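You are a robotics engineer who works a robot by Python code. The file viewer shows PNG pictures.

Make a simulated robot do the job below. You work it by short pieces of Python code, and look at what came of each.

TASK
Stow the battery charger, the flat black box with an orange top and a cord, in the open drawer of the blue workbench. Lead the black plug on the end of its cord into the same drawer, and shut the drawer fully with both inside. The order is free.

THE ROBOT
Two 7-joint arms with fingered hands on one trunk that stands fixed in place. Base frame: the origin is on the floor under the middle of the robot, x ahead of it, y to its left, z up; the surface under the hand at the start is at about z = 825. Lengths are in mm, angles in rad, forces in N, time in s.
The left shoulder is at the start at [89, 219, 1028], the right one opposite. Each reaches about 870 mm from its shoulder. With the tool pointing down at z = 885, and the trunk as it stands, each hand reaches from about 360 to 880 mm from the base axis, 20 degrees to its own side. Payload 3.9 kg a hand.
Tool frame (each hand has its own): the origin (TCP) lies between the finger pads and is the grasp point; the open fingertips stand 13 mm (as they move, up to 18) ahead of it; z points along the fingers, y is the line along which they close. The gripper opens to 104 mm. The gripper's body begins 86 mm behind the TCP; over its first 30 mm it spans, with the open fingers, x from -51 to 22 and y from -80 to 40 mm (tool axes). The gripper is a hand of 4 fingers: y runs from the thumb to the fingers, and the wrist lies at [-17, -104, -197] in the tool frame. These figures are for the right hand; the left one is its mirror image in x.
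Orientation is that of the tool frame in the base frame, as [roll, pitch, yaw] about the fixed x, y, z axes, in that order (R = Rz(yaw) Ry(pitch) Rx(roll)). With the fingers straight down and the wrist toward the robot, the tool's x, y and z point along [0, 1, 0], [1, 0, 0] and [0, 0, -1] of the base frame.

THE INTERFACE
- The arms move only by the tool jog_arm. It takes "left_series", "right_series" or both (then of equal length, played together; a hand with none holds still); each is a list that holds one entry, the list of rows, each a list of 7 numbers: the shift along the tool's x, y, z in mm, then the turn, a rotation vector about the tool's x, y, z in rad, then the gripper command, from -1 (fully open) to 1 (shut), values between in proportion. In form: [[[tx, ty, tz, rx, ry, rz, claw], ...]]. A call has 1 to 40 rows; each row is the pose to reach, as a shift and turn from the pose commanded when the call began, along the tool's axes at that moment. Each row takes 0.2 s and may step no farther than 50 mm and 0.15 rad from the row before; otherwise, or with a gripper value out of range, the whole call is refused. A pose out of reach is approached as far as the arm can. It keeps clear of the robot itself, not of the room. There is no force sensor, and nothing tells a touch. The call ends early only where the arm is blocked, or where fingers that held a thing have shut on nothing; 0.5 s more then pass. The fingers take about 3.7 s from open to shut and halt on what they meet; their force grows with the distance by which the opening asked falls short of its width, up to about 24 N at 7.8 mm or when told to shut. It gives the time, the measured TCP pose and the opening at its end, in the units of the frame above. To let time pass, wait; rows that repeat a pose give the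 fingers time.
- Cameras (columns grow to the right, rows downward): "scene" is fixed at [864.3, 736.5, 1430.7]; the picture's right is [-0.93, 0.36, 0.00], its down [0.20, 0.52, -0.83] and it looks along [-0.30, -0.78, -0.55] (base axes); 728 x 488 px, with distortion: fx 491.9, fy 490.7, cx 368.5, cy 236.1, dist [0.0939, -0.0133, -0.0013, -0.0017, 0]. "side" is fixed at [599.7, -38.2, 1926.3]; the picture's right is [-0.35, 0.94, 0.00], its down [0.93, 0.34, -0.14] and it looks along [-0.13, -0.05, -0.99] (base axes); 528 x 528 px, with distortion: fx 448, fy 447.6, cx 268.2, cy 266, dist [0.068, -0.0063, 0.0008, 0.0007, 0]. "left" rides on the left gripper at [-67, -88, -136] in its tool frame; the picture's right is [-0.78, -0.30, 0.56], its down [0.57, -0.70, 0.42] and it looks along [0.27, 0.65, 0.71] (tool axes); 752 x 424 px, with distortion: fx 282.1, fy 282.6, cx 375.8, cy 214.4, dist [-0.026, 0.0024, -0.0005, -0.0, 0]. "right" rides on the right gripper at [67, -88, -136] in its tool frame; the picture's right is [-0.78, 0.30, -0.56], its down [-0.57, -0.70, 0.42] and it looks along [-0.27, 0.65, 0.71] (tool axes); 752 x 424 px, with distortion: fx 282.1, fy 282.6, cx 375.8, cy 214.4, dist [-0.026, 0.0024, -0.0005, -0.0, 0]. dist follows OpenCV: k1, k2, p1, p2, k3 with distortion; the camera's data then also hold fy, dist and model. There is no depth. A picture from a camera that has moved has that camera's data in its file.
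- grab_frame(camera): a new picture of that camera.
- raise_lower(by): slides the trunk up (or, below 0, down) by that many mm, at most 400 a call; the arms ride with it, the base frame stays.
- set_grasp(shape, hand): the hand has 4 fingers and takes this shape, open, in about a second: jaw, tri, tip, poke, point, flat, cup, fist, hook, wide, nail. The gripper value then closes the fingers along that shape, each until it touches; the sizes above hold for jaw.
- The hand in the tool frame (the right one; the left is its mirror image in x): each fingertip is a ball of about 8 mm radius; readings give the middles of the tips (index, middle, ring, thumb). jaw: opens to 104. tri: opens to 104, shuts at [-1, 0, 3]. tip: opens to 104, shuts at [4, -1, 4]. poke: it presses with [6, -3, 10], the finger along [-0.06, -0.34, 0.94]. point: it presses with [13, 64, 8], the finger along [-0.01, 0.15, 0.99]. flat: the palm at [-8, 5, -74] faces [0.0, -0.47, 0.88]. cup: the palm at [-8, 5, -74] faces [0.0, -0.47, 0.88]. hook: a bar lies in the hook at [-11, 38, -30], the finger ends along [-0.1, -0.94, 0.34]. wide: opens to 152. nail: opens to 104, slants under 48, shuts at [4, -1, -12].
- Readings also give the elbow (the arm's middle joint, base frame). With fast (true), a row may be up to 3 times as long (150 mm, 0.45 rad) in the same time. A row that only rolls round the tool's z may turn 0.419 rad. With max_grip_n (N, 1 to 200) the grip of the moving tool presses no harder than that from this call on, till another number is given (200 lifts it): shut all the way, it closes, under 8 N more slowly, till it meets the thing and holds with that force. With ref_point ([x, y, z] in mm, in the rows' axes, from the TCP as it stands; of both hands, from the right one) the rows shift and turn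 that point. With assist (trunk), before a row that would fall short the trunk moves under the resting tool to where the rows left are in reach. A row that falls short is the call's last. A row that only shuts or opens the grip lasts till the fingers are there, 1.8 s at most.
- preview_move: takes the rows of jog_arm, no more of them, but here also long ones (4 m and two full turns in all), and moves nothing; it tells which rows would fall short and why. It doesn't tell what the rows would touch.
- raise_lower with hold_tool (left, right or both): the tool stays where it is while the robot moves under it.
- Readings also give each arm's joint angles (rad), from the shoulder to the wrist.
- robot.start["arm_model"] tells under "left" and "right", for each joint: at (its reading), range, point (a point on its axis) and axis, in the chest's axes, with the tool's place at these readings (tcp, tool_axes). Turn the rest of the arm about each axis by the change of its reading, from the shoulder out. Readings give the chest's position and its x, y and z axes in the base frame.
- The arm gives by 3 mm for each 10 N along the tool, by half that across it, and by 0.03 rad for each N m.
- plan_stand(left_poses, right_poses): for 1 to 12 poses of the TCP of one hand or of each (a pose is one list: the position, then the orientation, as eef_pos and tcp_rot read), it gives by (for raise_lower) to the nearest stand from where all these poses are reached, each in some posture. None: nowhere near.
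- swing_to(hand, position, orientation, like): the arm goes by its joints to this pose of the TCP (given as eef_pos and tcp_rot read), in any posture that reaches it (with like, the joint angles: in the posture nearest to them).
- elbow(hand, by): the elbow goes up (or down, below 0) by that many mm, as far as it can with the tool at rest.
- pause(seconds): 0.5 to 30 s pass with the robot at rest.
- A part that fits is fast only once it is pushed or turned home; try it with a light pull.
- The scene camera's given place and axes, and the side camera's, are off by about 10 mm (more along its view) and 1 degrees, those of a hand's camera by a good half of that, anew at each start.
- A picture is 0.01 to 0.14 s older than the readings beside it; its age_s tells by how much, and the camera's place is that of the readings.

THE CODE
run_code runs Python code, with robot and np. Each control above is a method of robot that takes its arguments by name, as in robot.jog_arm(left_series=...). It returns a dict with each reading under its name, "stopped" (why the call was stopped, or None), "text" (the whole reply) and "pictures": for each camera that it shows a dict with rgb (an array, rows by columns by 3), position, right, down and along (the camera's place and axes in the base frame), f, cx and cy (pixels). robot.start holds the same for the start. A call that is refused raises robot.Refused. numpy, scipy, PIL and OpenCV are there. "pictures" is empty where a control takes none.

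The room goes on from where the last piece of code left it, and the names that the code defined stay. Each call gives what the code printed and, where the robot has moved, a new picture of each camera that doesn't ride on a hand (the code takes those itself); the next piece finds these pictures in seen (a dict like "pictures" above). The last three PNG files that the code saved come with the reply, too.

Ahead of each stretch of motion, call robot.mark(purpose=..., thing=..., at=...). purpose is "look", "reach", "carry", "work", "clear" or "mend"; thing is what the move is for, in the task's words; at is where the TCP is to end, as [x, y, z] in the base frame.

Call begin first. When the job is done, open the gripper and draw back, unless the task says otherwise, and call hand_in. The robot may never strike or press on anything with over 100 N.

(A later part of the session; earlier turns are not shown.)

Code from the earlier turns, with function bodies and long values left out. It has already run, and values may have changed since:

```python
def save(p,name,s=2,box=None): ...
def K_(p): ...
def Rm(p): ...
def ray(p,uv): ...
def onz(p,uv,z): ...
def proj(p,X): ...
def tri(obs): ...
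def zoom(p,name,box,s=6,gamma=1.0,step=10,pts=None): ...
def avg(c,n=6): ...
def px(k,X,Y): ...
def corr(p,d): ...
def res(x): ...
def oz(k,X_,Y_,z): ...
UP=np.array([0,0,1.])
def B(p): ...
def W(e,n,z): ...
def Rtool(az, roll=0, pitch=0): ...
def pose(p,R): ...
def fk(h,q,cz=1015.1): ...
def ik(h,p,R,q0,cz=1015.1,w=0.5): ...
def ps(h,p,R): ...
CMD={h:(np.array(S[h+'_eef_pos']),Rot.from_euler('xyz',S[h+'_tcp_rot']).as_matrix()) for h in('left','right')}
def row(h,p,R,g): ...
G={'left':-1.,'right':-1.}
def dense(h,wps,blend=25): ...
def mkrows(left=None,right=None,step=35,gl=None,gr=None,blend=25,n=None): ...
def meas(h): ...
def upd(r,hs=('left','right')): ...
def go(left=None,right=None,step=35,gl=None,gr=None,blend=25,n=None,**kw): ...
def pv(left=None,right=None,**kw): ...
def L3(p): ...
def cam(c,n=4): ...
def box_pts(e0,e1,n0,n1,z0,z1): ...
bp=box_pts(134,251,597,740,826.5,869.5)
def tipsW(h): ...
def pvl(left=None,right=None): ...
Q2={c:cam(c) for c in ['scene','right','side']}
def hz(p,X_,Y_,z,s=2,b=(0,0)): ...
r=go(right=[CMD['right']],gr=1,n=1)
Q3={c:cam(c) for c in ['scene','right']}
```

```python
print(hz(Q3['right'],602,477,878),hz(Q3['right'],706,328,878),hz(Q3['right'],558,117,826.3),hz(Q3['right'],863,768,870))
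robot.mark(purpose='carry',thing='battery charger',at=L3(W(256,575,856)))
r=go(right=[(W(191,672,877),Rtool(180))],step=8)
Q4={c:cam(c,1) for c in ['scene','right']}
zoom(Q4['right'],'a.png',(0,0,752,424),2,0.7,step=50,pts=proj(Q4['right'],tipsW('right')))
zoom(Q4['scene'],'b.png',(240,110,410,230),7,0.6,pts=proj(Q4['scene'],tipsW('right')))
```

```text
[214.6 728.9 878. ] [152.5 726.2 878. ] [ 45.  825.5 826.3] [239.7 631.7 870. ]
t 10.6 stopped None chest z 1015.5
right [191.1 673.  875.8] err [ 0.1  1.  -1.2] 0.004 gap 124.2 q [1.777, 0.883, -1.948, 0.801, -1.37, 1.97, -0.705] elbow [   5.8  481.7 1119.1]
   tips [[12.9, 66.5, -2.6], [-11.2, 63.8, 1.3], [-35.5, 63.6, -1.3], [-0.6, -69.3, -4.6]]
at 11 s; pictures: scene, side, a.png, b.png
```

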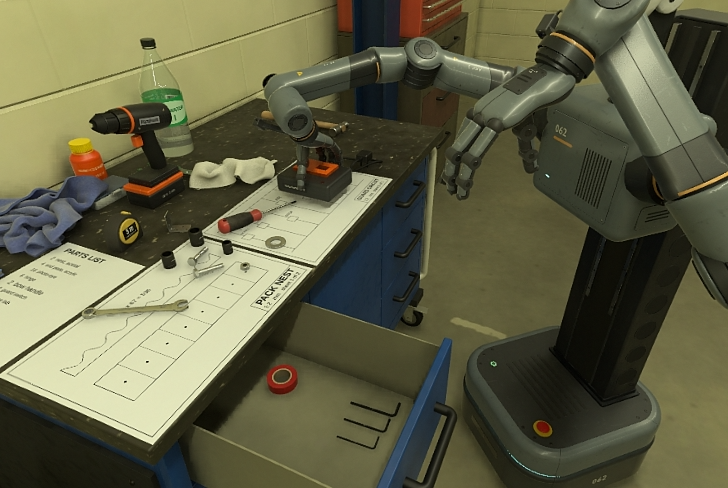

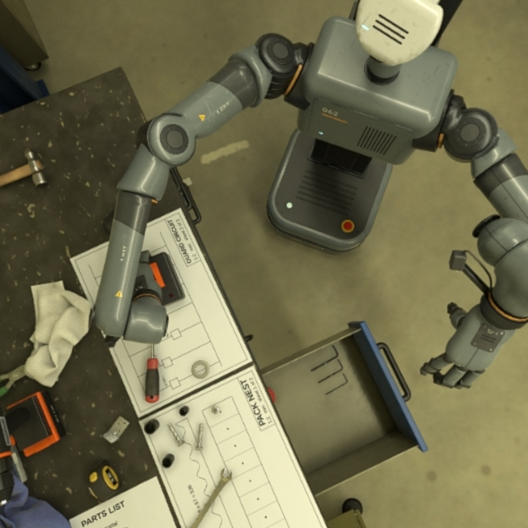

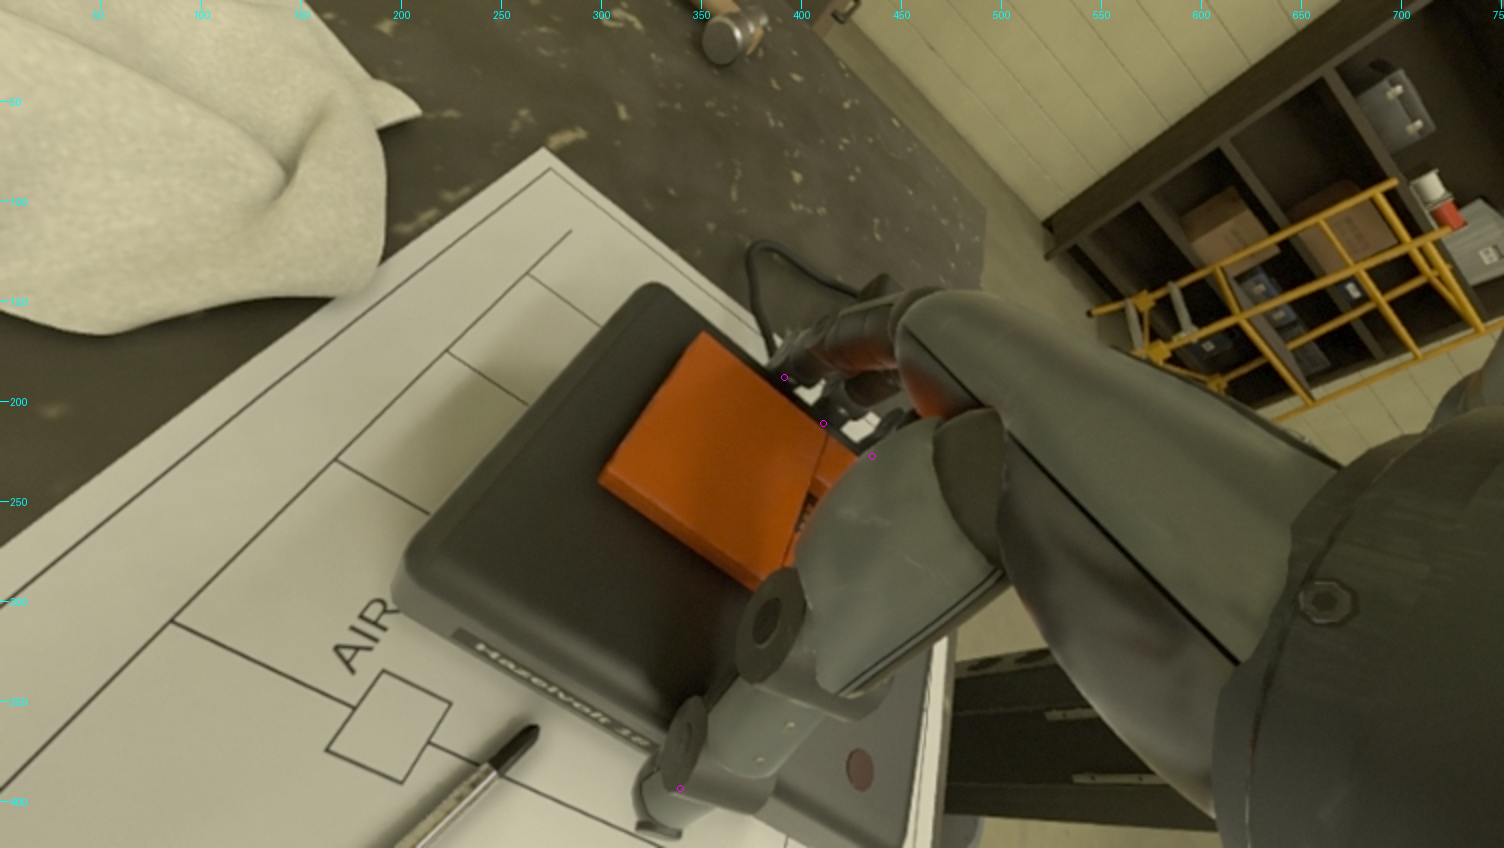

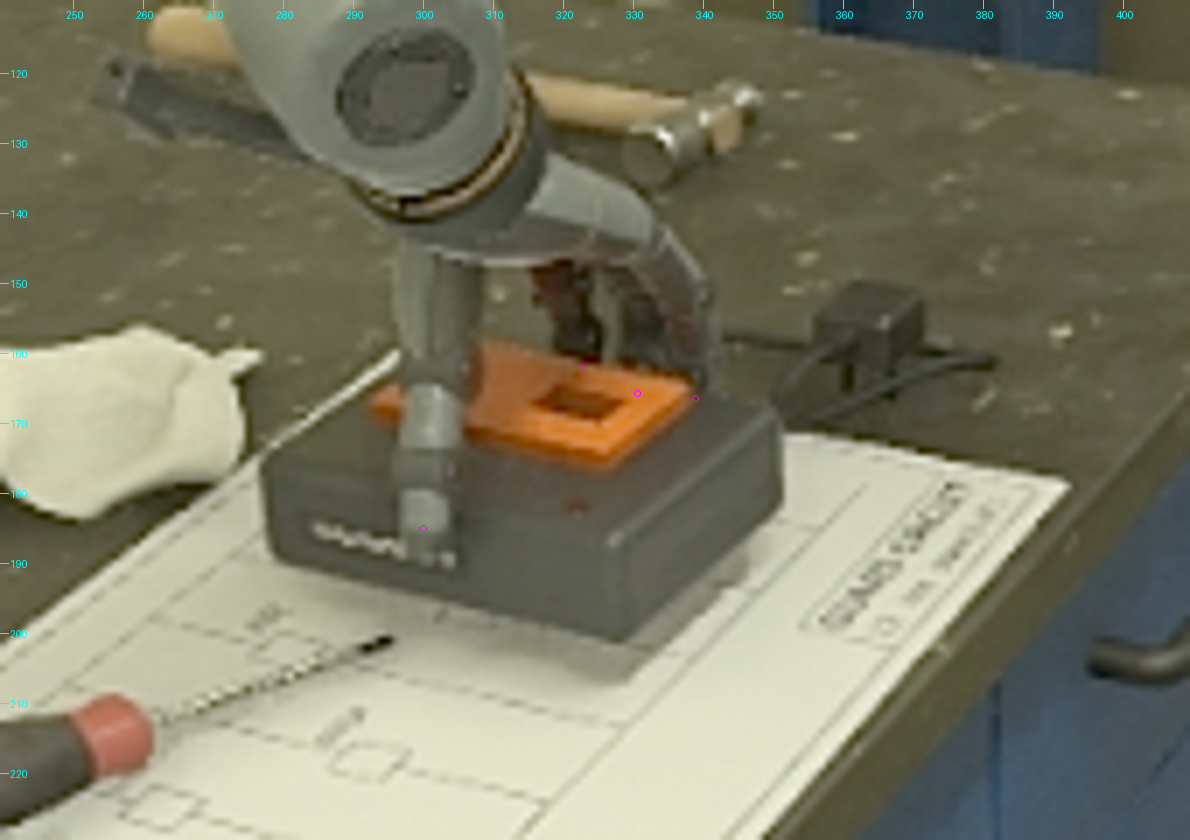

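```python
robot.mark(purpose='carry',thing='battery charger',at=L3(W(258,570,856)))
r=go(right=[(W(215,615,879),Rtool(192)),(W(258,570,874),Rtool(206)),(W(258,570,856.5),Rtool(206))],step=20,blend=14)
Q4={c:cam(c,2) for c in ['scene','right','side']}
zoom(Q4['right'],'a.png',(0,0,752,424),2,0.7,step=50,pts=proj(Q4['right'],tipsW('right')))
zoom(Q4['scene'],'b.png',(260,120,420,250),7,0.6,pts=proj(Q4['scene'],tipsW('right')))
zoom(Q4['side'],'c.png',(80,170,240,340),6,0.6)
```

```text
t 13.1 stopped None chest z 1015.3
right [258.1 569.7 858. ] err [ 0.1 -0.3  1.5] 0.003 gap 124.3 q [1.808, 0.7, -2.11, 0.785, -0.869, 1.991, -0.105] elbow [  54.4  456.7 1115.6]
   tips [[12.9, 64.8, -1.0], [-11.2, 63.8, 1.3], [-35.5, 63.6, -1.3], [-0.3, -71.2, -3.9]]
at 13 s; pictures: scene, side, a.png, b.png, c.png
```

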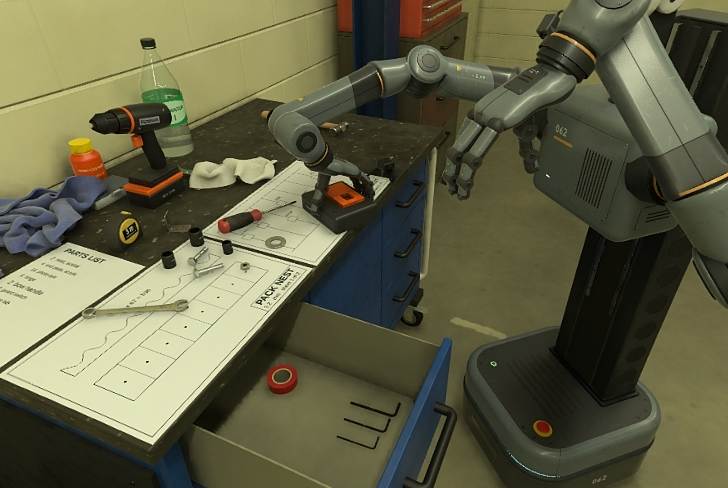

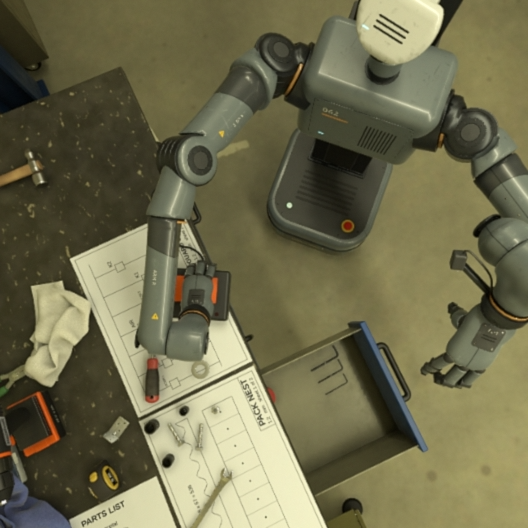

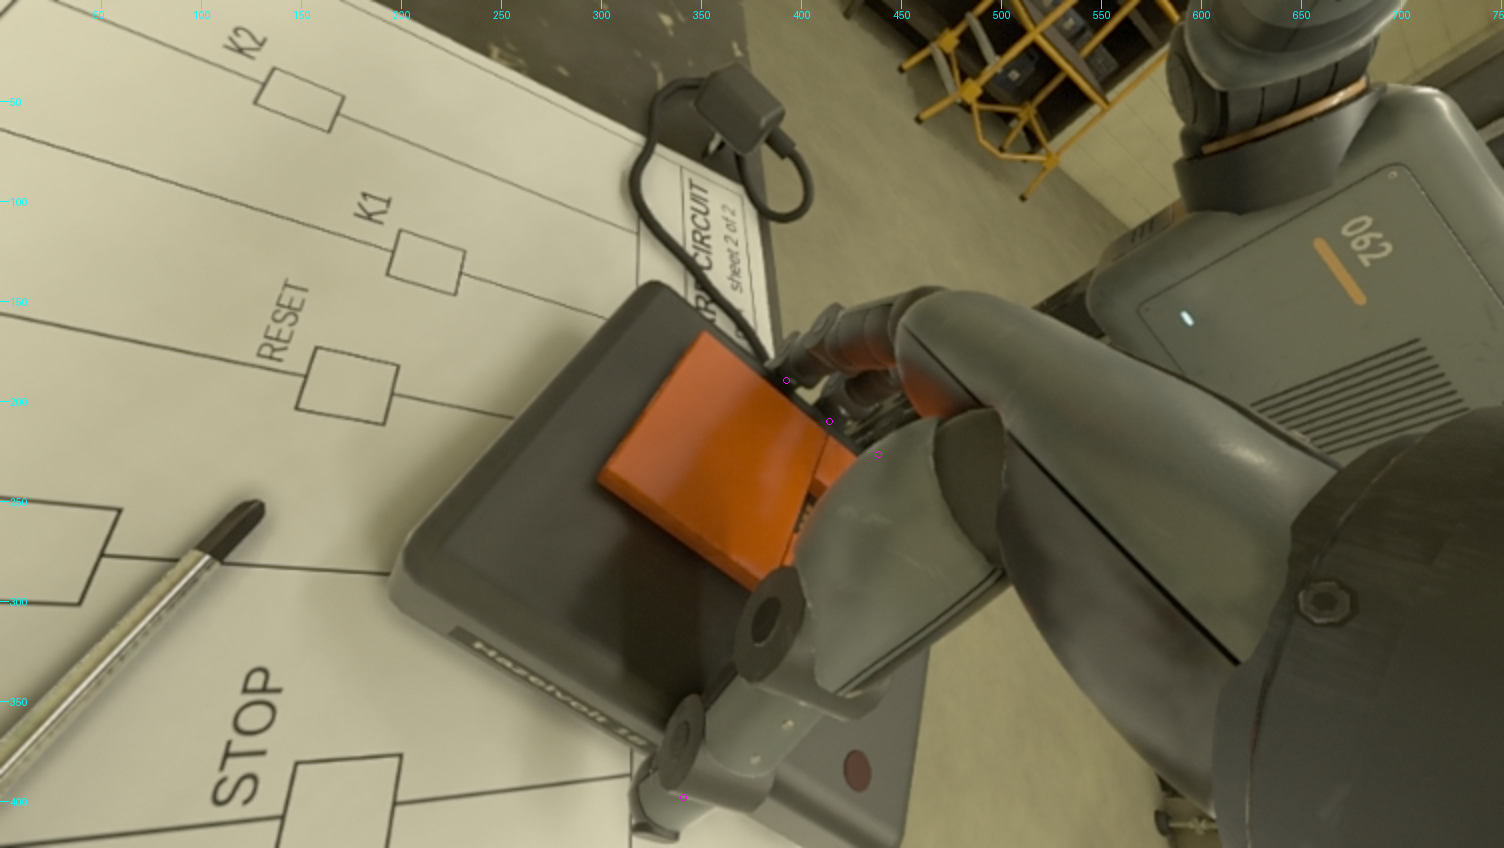

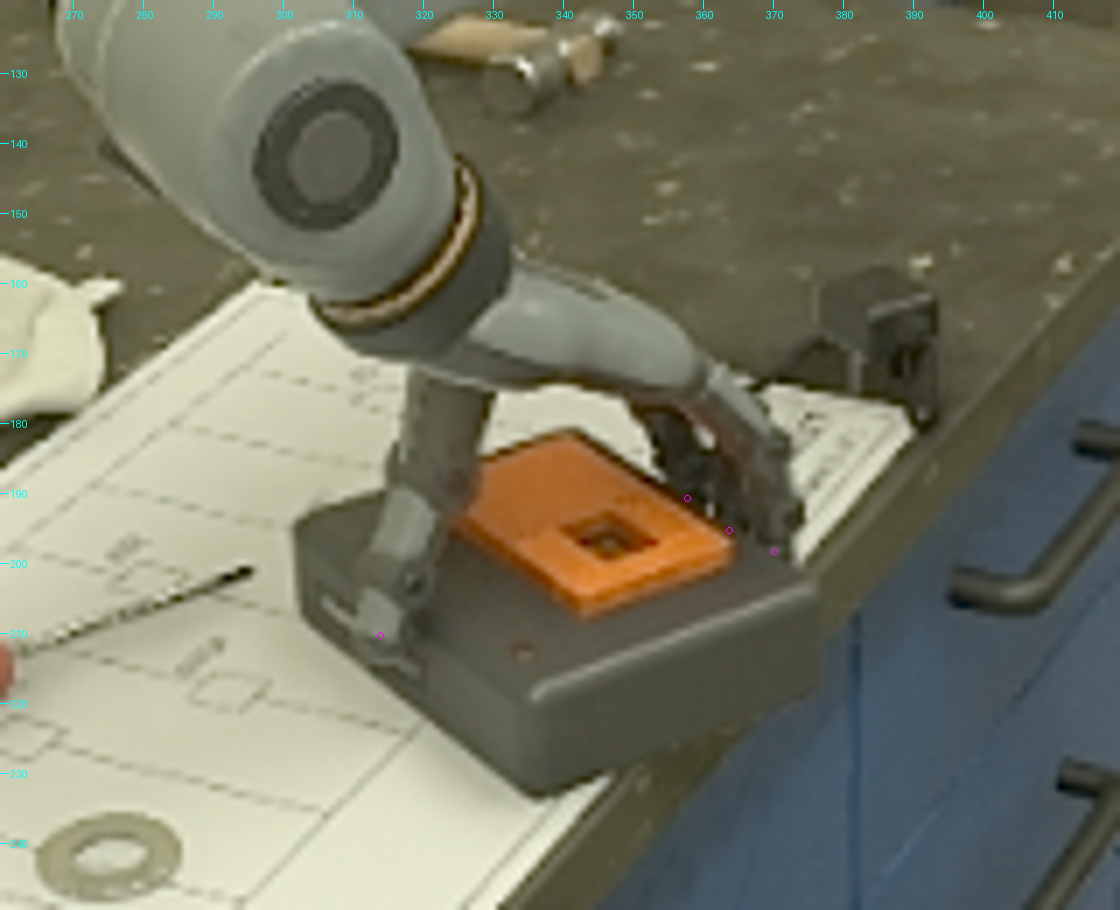

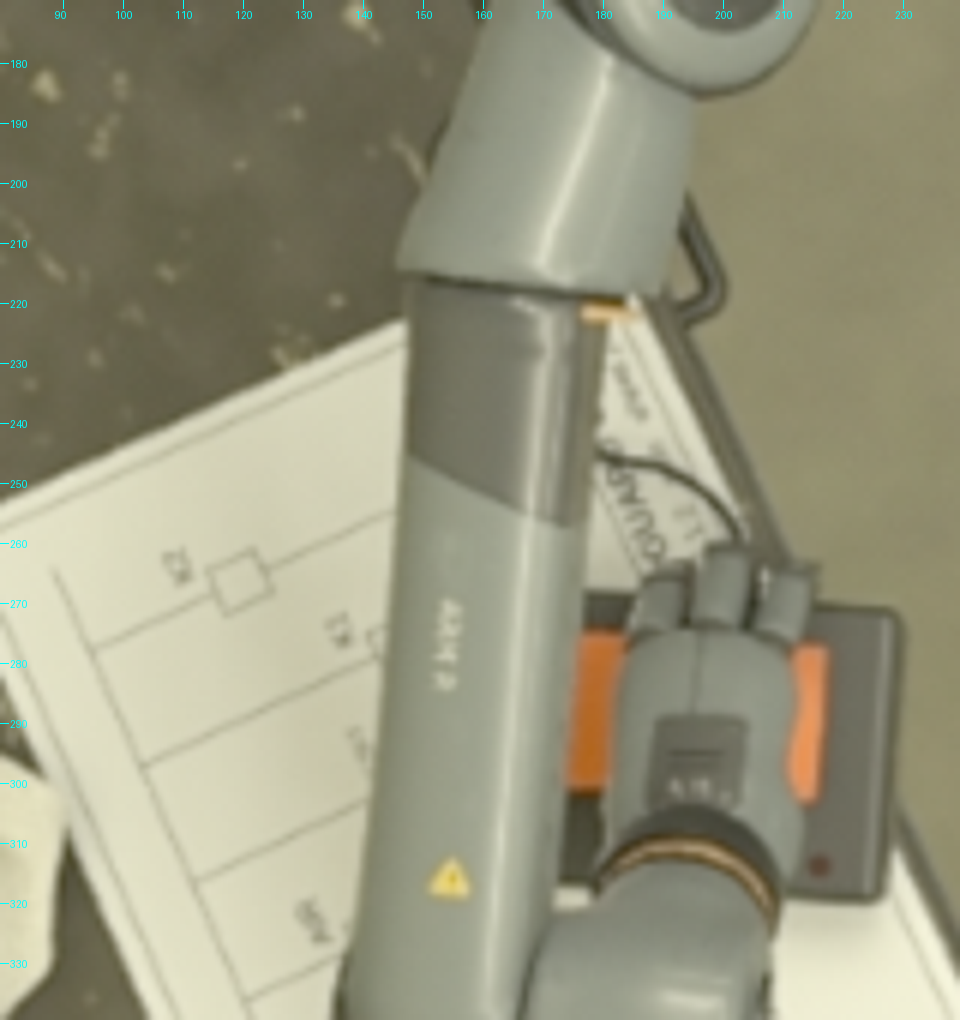

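```python
Q4={c:cam(c,6) for c in ['scene','right']}
zoom(Q4['right'],'a.png',(305,20,420,125),11,0.5)
zoom(Q4['scene'],'b.png',(355,145,410,195),20,0.5)
```

```text
at 13 s; pictures: a.png, b.png
```

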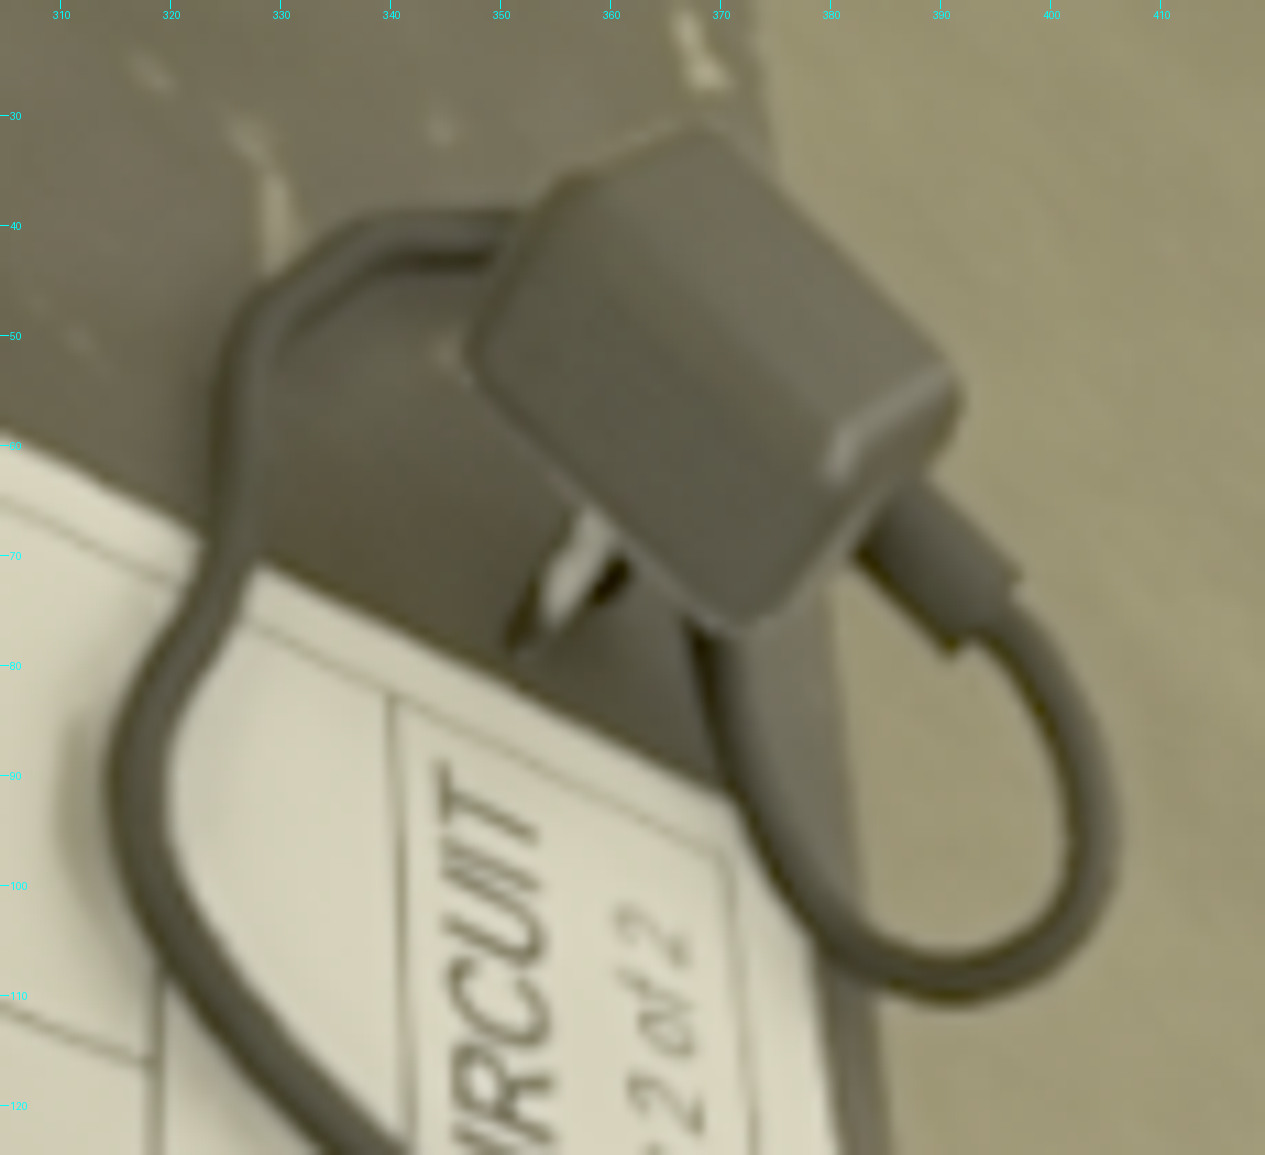

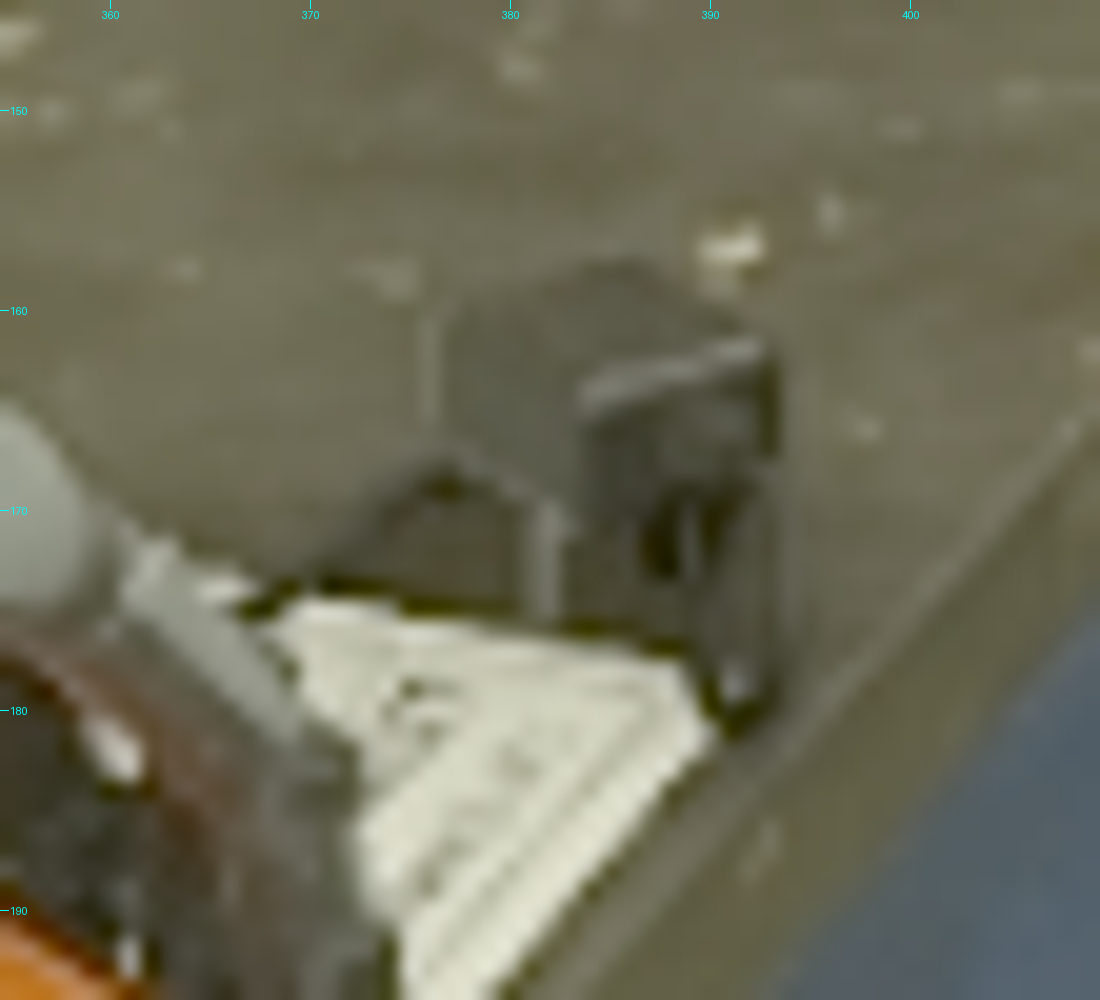

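```python
def zp(X_,Y_,b,s): return (X_/s+b[0]-.5,Y_/s+b[1]-.5)
for nm,a,b in [('near top',(838,440),(592,390)),('right top',(960,378),(770,342)),('farleft top',(565,175),(435,308)),('far top',(700,115),(620,252)),('near bot',(735,640),(580,532)),('farleft bot',(458,360),(432,455)),('pin',(540,630),(545,622)),('sheet',(770,810),(740,672))]:
    t=tri([(Q4['right'],zp(*a,(305,20),11)),(Q4['scene'],zp(*b,(355,145),20))]); print(nm,B(t[0]),t[1], B(onz(Q4['right'],zp(*a,(305,20),11),867 if 'top' in nm else 845 if 'bot' in nm else 826)))
for v in [(582,590),(905,608),(882,905)]: print(B(onz(Q4.get('side',Q2['side']),zp(*v,(80,170),6),866)))
for v in [(828,645),(818,803),(820,865)]: print(B(onz(Q2['side'],zp(*v,(80,170),6),877)))
```

```text
near top [ 37.6 550.4 862.4] [0.0, 0.0] [ 46.8 554.5 867. ]
right top [ 15.6 534.  863.1] [0.1, 0.1] [ 24.  537.9 867. ]
farleft top [ 23.1 579.4 863. ] [0.4, 0.4] [ 31. 582. 867.]
far top [ -2.2 563.2 863.3] [0.1, 0.1] [  6.5 566.2 867. ]
near bot [ 42.8 549.7 843.7] [0.5, 0.5] [ 46.1 551.1 845. ]
farleft bot [ 23.5 579.4 842.3] [1.1, 1.1] [ 26.3 580.4 845. ]
pin [ 28.1 560.3 823.7] [1.6, 1.6] [ 28.8 560.7 826. ]
sheet [ 32.1 530.5 822.2] [0.2, 0.2] [ 38.5 533.7 826. ]
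[184.  589.1 866. ]
[244.9 476.  866. ]
[347.9 532.6 866. ]
[247.  509.2 877. ]
[301.8 538.1 877. ]
[324.1 547.2 877. ]
at 13 s; pictures: none, as the robot has not moved
```

```python
for az,roll in [(35,0),(45,0),(50,0),(55,0),(60,0),(35,15),(35,-15),(45,15),(45,-15),(212,0)]:
    print(az,roll,end=' ')
    R=Rtool(az,roll)
    pvl(right=[(W(258,570,895),Rtool(206)),(W(140,570,915),Rtool((206+az)/2)),(W(21,555,905),R),(W(21,555,857),R),(W(21,555,930),R)])
```

```text
35 0 right hand would fall short: row 3, 4, 5 (row 3: joint 7 at its end (1 is at the shoulder); short by 9.0 mm and 0.105 rad; another posture of the arm reaches the last pose; with assist the robot looks for a place from which the rows are in reach)
45 0 every row is in reach
50 0 every row is in reach
55 0 every row is in reach
60 0 every row is in reach
35 15 right hand would fall short: row 3, 4, 5 (row 3: joint 2, 7 at its end (1 is at the shoulder); short by 14.0 mm and 0.175 rad; another posture of the arm reaches the last pose; with assist the robot looks for a place from which the rows are in reach)
35 -15 right hand would fall short: row 5 (row 5: joint 7 at its end (1 is at the shoulder); short by 48.0 mm and 0.0 rad; the last pose is in reach with the trunk moved by -50.0 mm; with assist the robot looks for a place from which the rows are in reach)
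45 15 right hand would fall short: row 3, 4, 5 (row 3: joint 2, 7 at its end (1 is at the shoulder); short by 3.0 mm and 0.035 rad; another posture of the arm reaches the last pose; with assist the robot looks for a place from which the rows are in reach)
45 -15 every row is in reach
212 0 every row is in reach
at 13 s; pictures: scene, side
```

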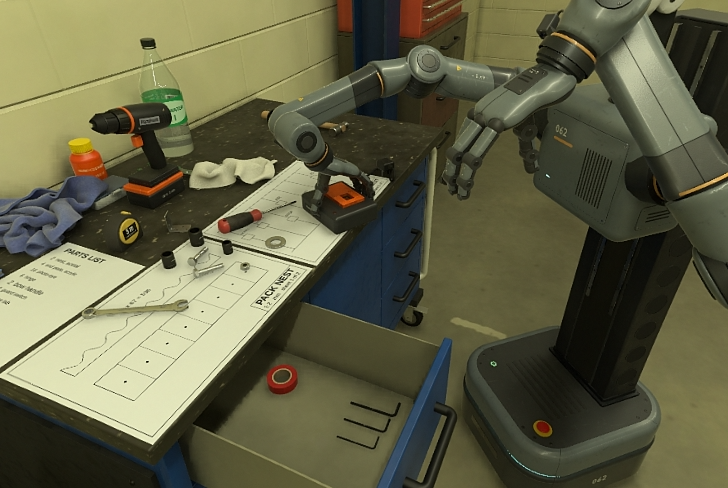

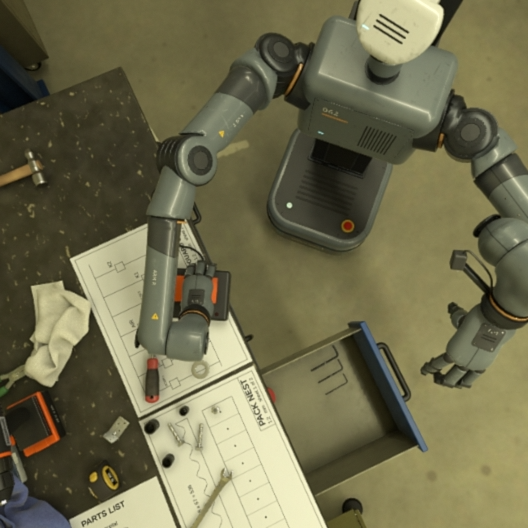

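```python
def go(left=None,right=None,step=35,gl=None,gr=None,blend=25,n=None,gdelay=None,dry=False,**kw):
    out,ends=mkrows(left,right,step,gl,gr,blend,n)
    for h,k in (gdelay or {}).items():
        for rw in out[h+'_series'][0][:k]: rw[6]=G[h]
    if dry:
        r=robot.preview_move(**out); print(len(list(out.values())[0][0]),'rows:','\n'.join(l for l in r['text'].split('\n') if 'fingertips' not in l)); return 'every row is in reach' in r['text']
    r=robot.jog_arm(**out,**kw)
    for h,(p,R,g) in ends.items(): CMD[h]=(p,R);G[h]=g
    upd(r,ends); return r
Rl=Rtool(28); pl=W(260,569.4,0)-4*Rl[:,0]
kw=dict(right=[(W(258,570,900),Rtool(206)),(W(215,570,915),Rtool(175)),(W(120,565,918),Rtool(115)),(W(21,555,903),Rtool(47))],left=[(W(400,400,1010),Rtool(36)),(pl+905*UP,Rl)],step=38,blend=20,gl=-0.8,gr=0.2,gdelay={'right':8})
if go(**kw,dry=True):
    robot.mark(purpose='clear',thing='battery charger',at=L3(CMD['right'][0]))
    go(right=[CMD['right']],gr=-0.85,n=1)
    robot.mark(purpose='reach',thing='battery charger',at=L3(pl+854*UP))
    upd(robot.set_grasp(shape='wide',hand='left'),['left'])
    go(**kw)
    Q5={c:cam(c,4) for c in ['scene','right','side','left']}
    zoom(Q5['right'],'a.png',(0,0,752,424),2,0.6,step=50,pts=proj(Q5['right'],np.r_[tipsW('right'),[W(21,555,865)]]))
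    zoom(Q5['left'],'c.png',(0,0,752,424),2,0.7,step=50,pts=proj(Q5['left'],tipsW('left')))
    zoom(Q5['scene'],'b.png',(270,110,430,240),7,0.6,pts=proj(Q5['scene'],np.r_[tipsW('right'),tipsW('left')]))
```

```text
30 rows: every row is in reach
t 14.8 stopped None chest z 1015.3
right [258.2 570.8 857.7] err [0.2 0.8 1.2] 0.002 gap 141.7 q [1.806, 0.7, -2.108, 0.787, -0.869, 1.986, -0.103] elbow [  51.4  458.4 1113.2]
   tips [[13.0, 76.6, -9.8], [-10.5, 78.0, -7.9], [-37.3, 77.0, -10.5], [-0.2, -79.0, -10.6]]
t 15.7 stopped None chest z 1015.3
left [ 545.2  187.  1138.7] err [1.3 0.7 0.2] 0.0 gap 149.9 q [1.216, 1.19, -0.225, 1.97, 1.361, -2.009, 0.834] elbow [ 507.8 -114.9 1052.1]
   tips [[-14.9, 80.1, -13.6], [11.4, 81.4, -10.6], [37.6, 80.8, -14.9], [0.0, -83.9, -13.7]]
t 22.1 stopped None chest z 1016.3
left [259.8 574.1 904.6] err [ 1.6  1.2 -0.4] 0.004 gap 137.1 q [1.787, -0.003, -1.304, 1.051, 1.066, -1.635, 1.686] elbow [ 307.6  185.8 1068.4]
   tips [[-13.4, 74.9, -7.7], [11.1, 76.4, -6.9], [36.4, 75.6, -10.2], [-0.1, -77.7, -7.7]]
right [ 22.1 553.6 903.3] err [ 1.1 -1.4  0.3] 0.006 gap 59.6 q [2.128, 2.454, -1.988, 2.241, -1.613, 1.117, -2.897] elbow [-358.9  325.4 1043.9]
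   tips [[10.1, 37.3, 3.7], [-11.3, 38.0, 4.3], [-33.3, 37.5, -0.1], [-0.3, -39.0, 2.1]]
at 22 s; pictures: scene, side, a.png, c.png, b.png
```

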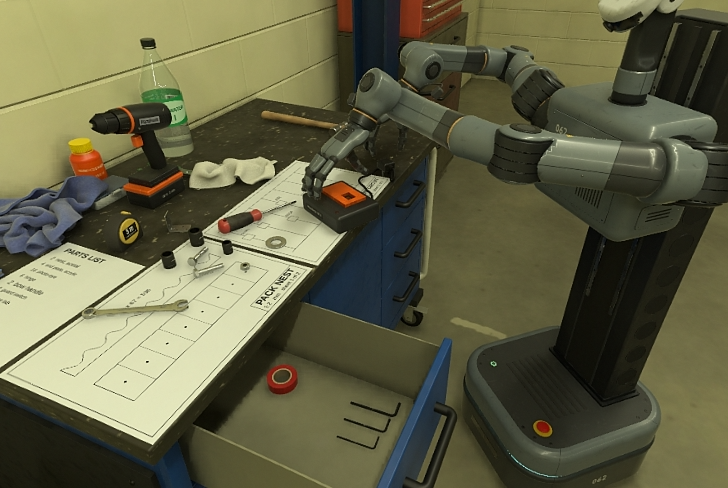

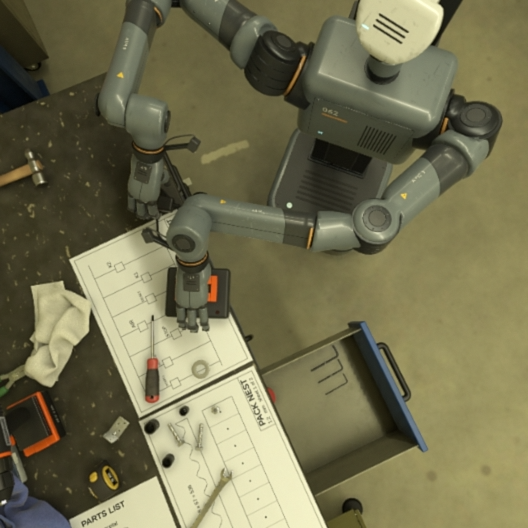

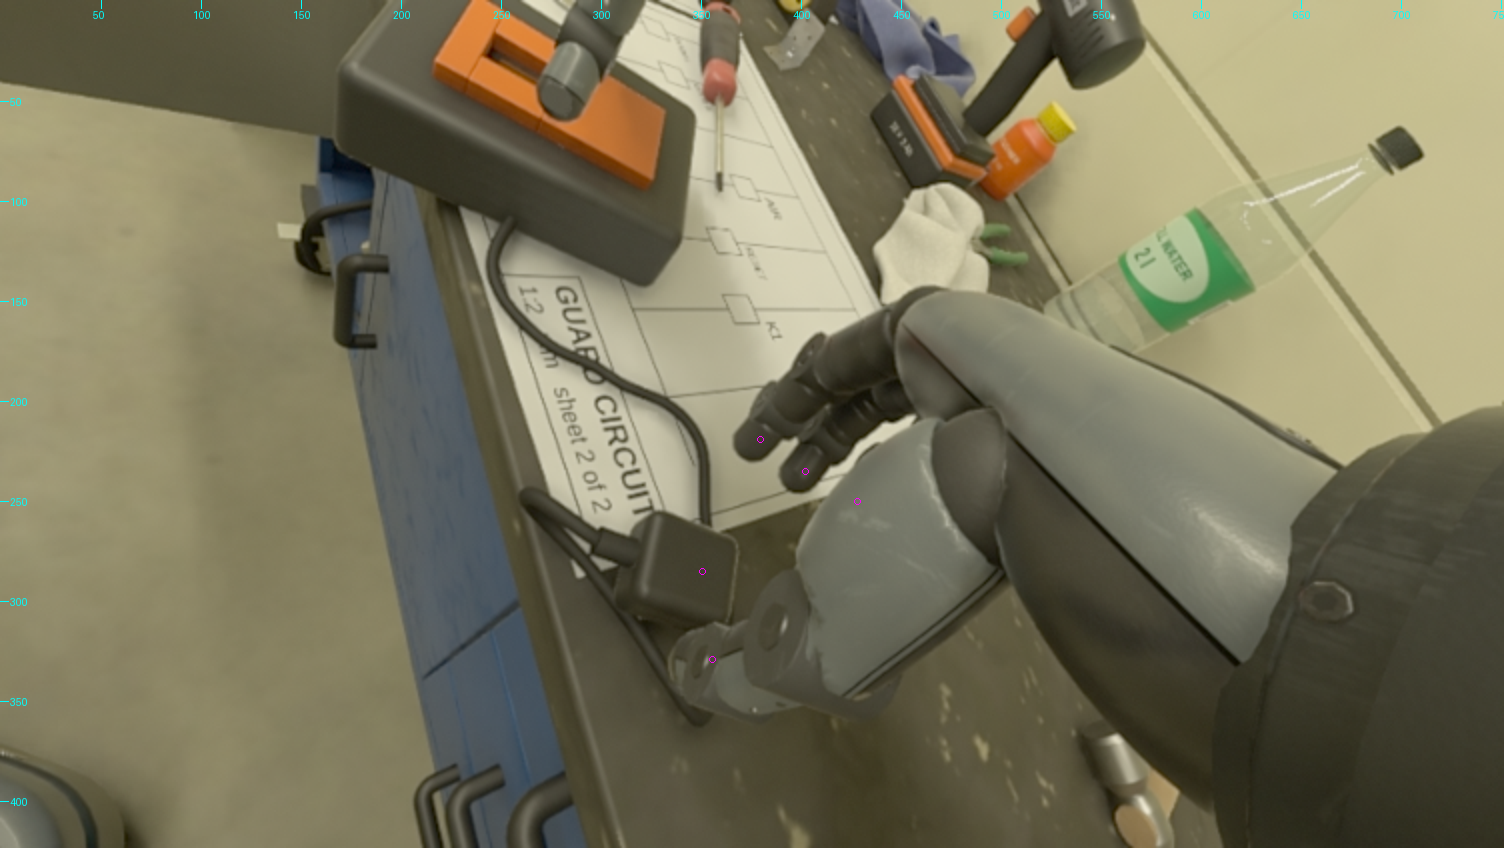

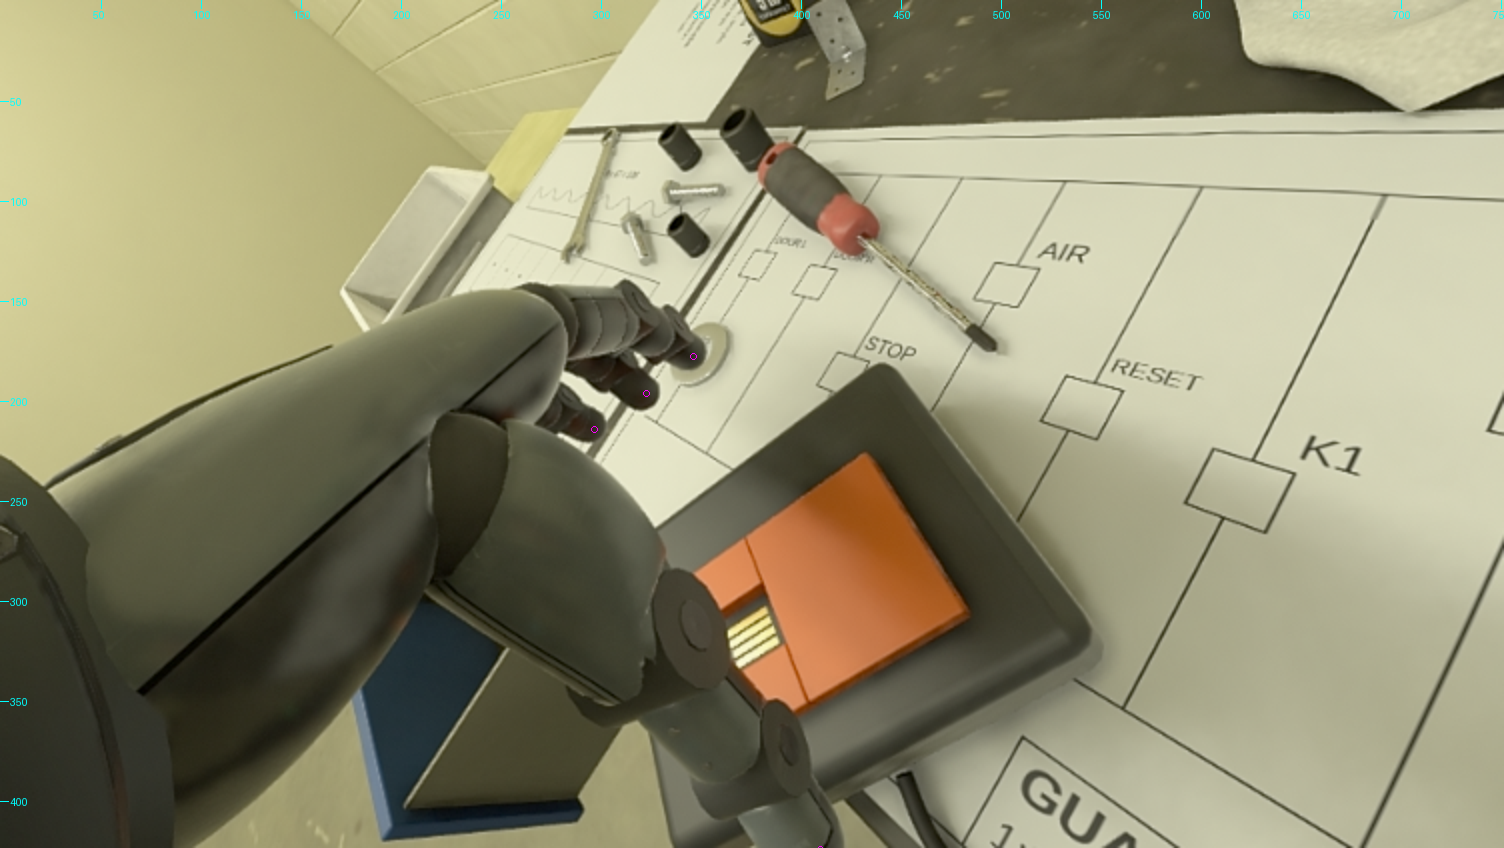

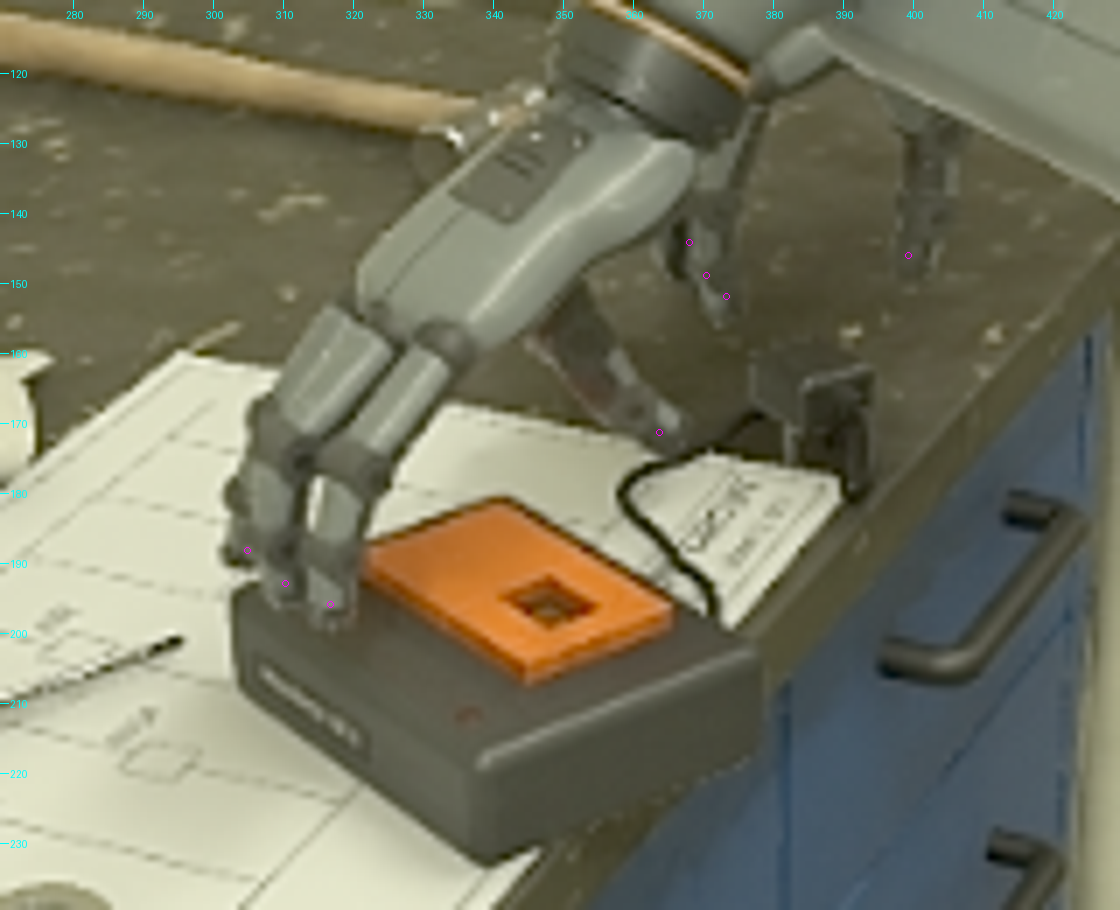

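```python
zoom(Q5['right'],'a.png',(250,225,400,370),8,0.5)
print('sheet corner (39.5,524.5):',hz(Q5['right'],577,578,826.3))
for v in [(650,507),(742,538),(733,627),(633,607)]: print(hz(Q5['right'],*v,864))
print('orange from left',hz(Q5['left'],866,452,877.5),hz(Q5['left'],970,611,877.5))
print('orange from right',hz(Q5['right'],441,58,877.5),hz(Q5['right'],653,172,877.5),hz(Q5['right'],666,107,877.5))
print('orange scene',[hz(Q5['scene'],*v,877.5,7,(270,110)) for v in [(500,500),(672,607),(528,668)]])
print('j1 (321.5,593.1)',hz(Q5['left'],706,454,826.3),'driver tip',hz(Q5['left'],995,349,828),hz(Q5['right'],719,190,828))
zoom(Q5['side'],'b.png',(150,250,250,340),10,0.6)
```

```text
sheet corner (39.5,524.5): [ 37.1 525.8 826.3]
[ 48.8 544.  864. ]
[ 28.  578.1 864. ]
[ -1.1 559.8 864. ]
[ 17.7 525.9 864. ]
orange from left [255.9 623.3 877.5] [201.  596.6 877.5]
orange from right [244.4 512.4 877.5] [203.7 596.7 877.5] [255.  623.8 877.5]
orange scene [array([196.7, 596.3, 877.5]), array([241.2, 510.2, 877.5]), array([296.2, 535.2, 877.5])]
j1 (321.5,593.1) [375.2 592.2 826.3] driver tip [260.5 695.3 828. ] [258.5 694.2 828. ]
at 22 s; pictures: a.png, b.png
```

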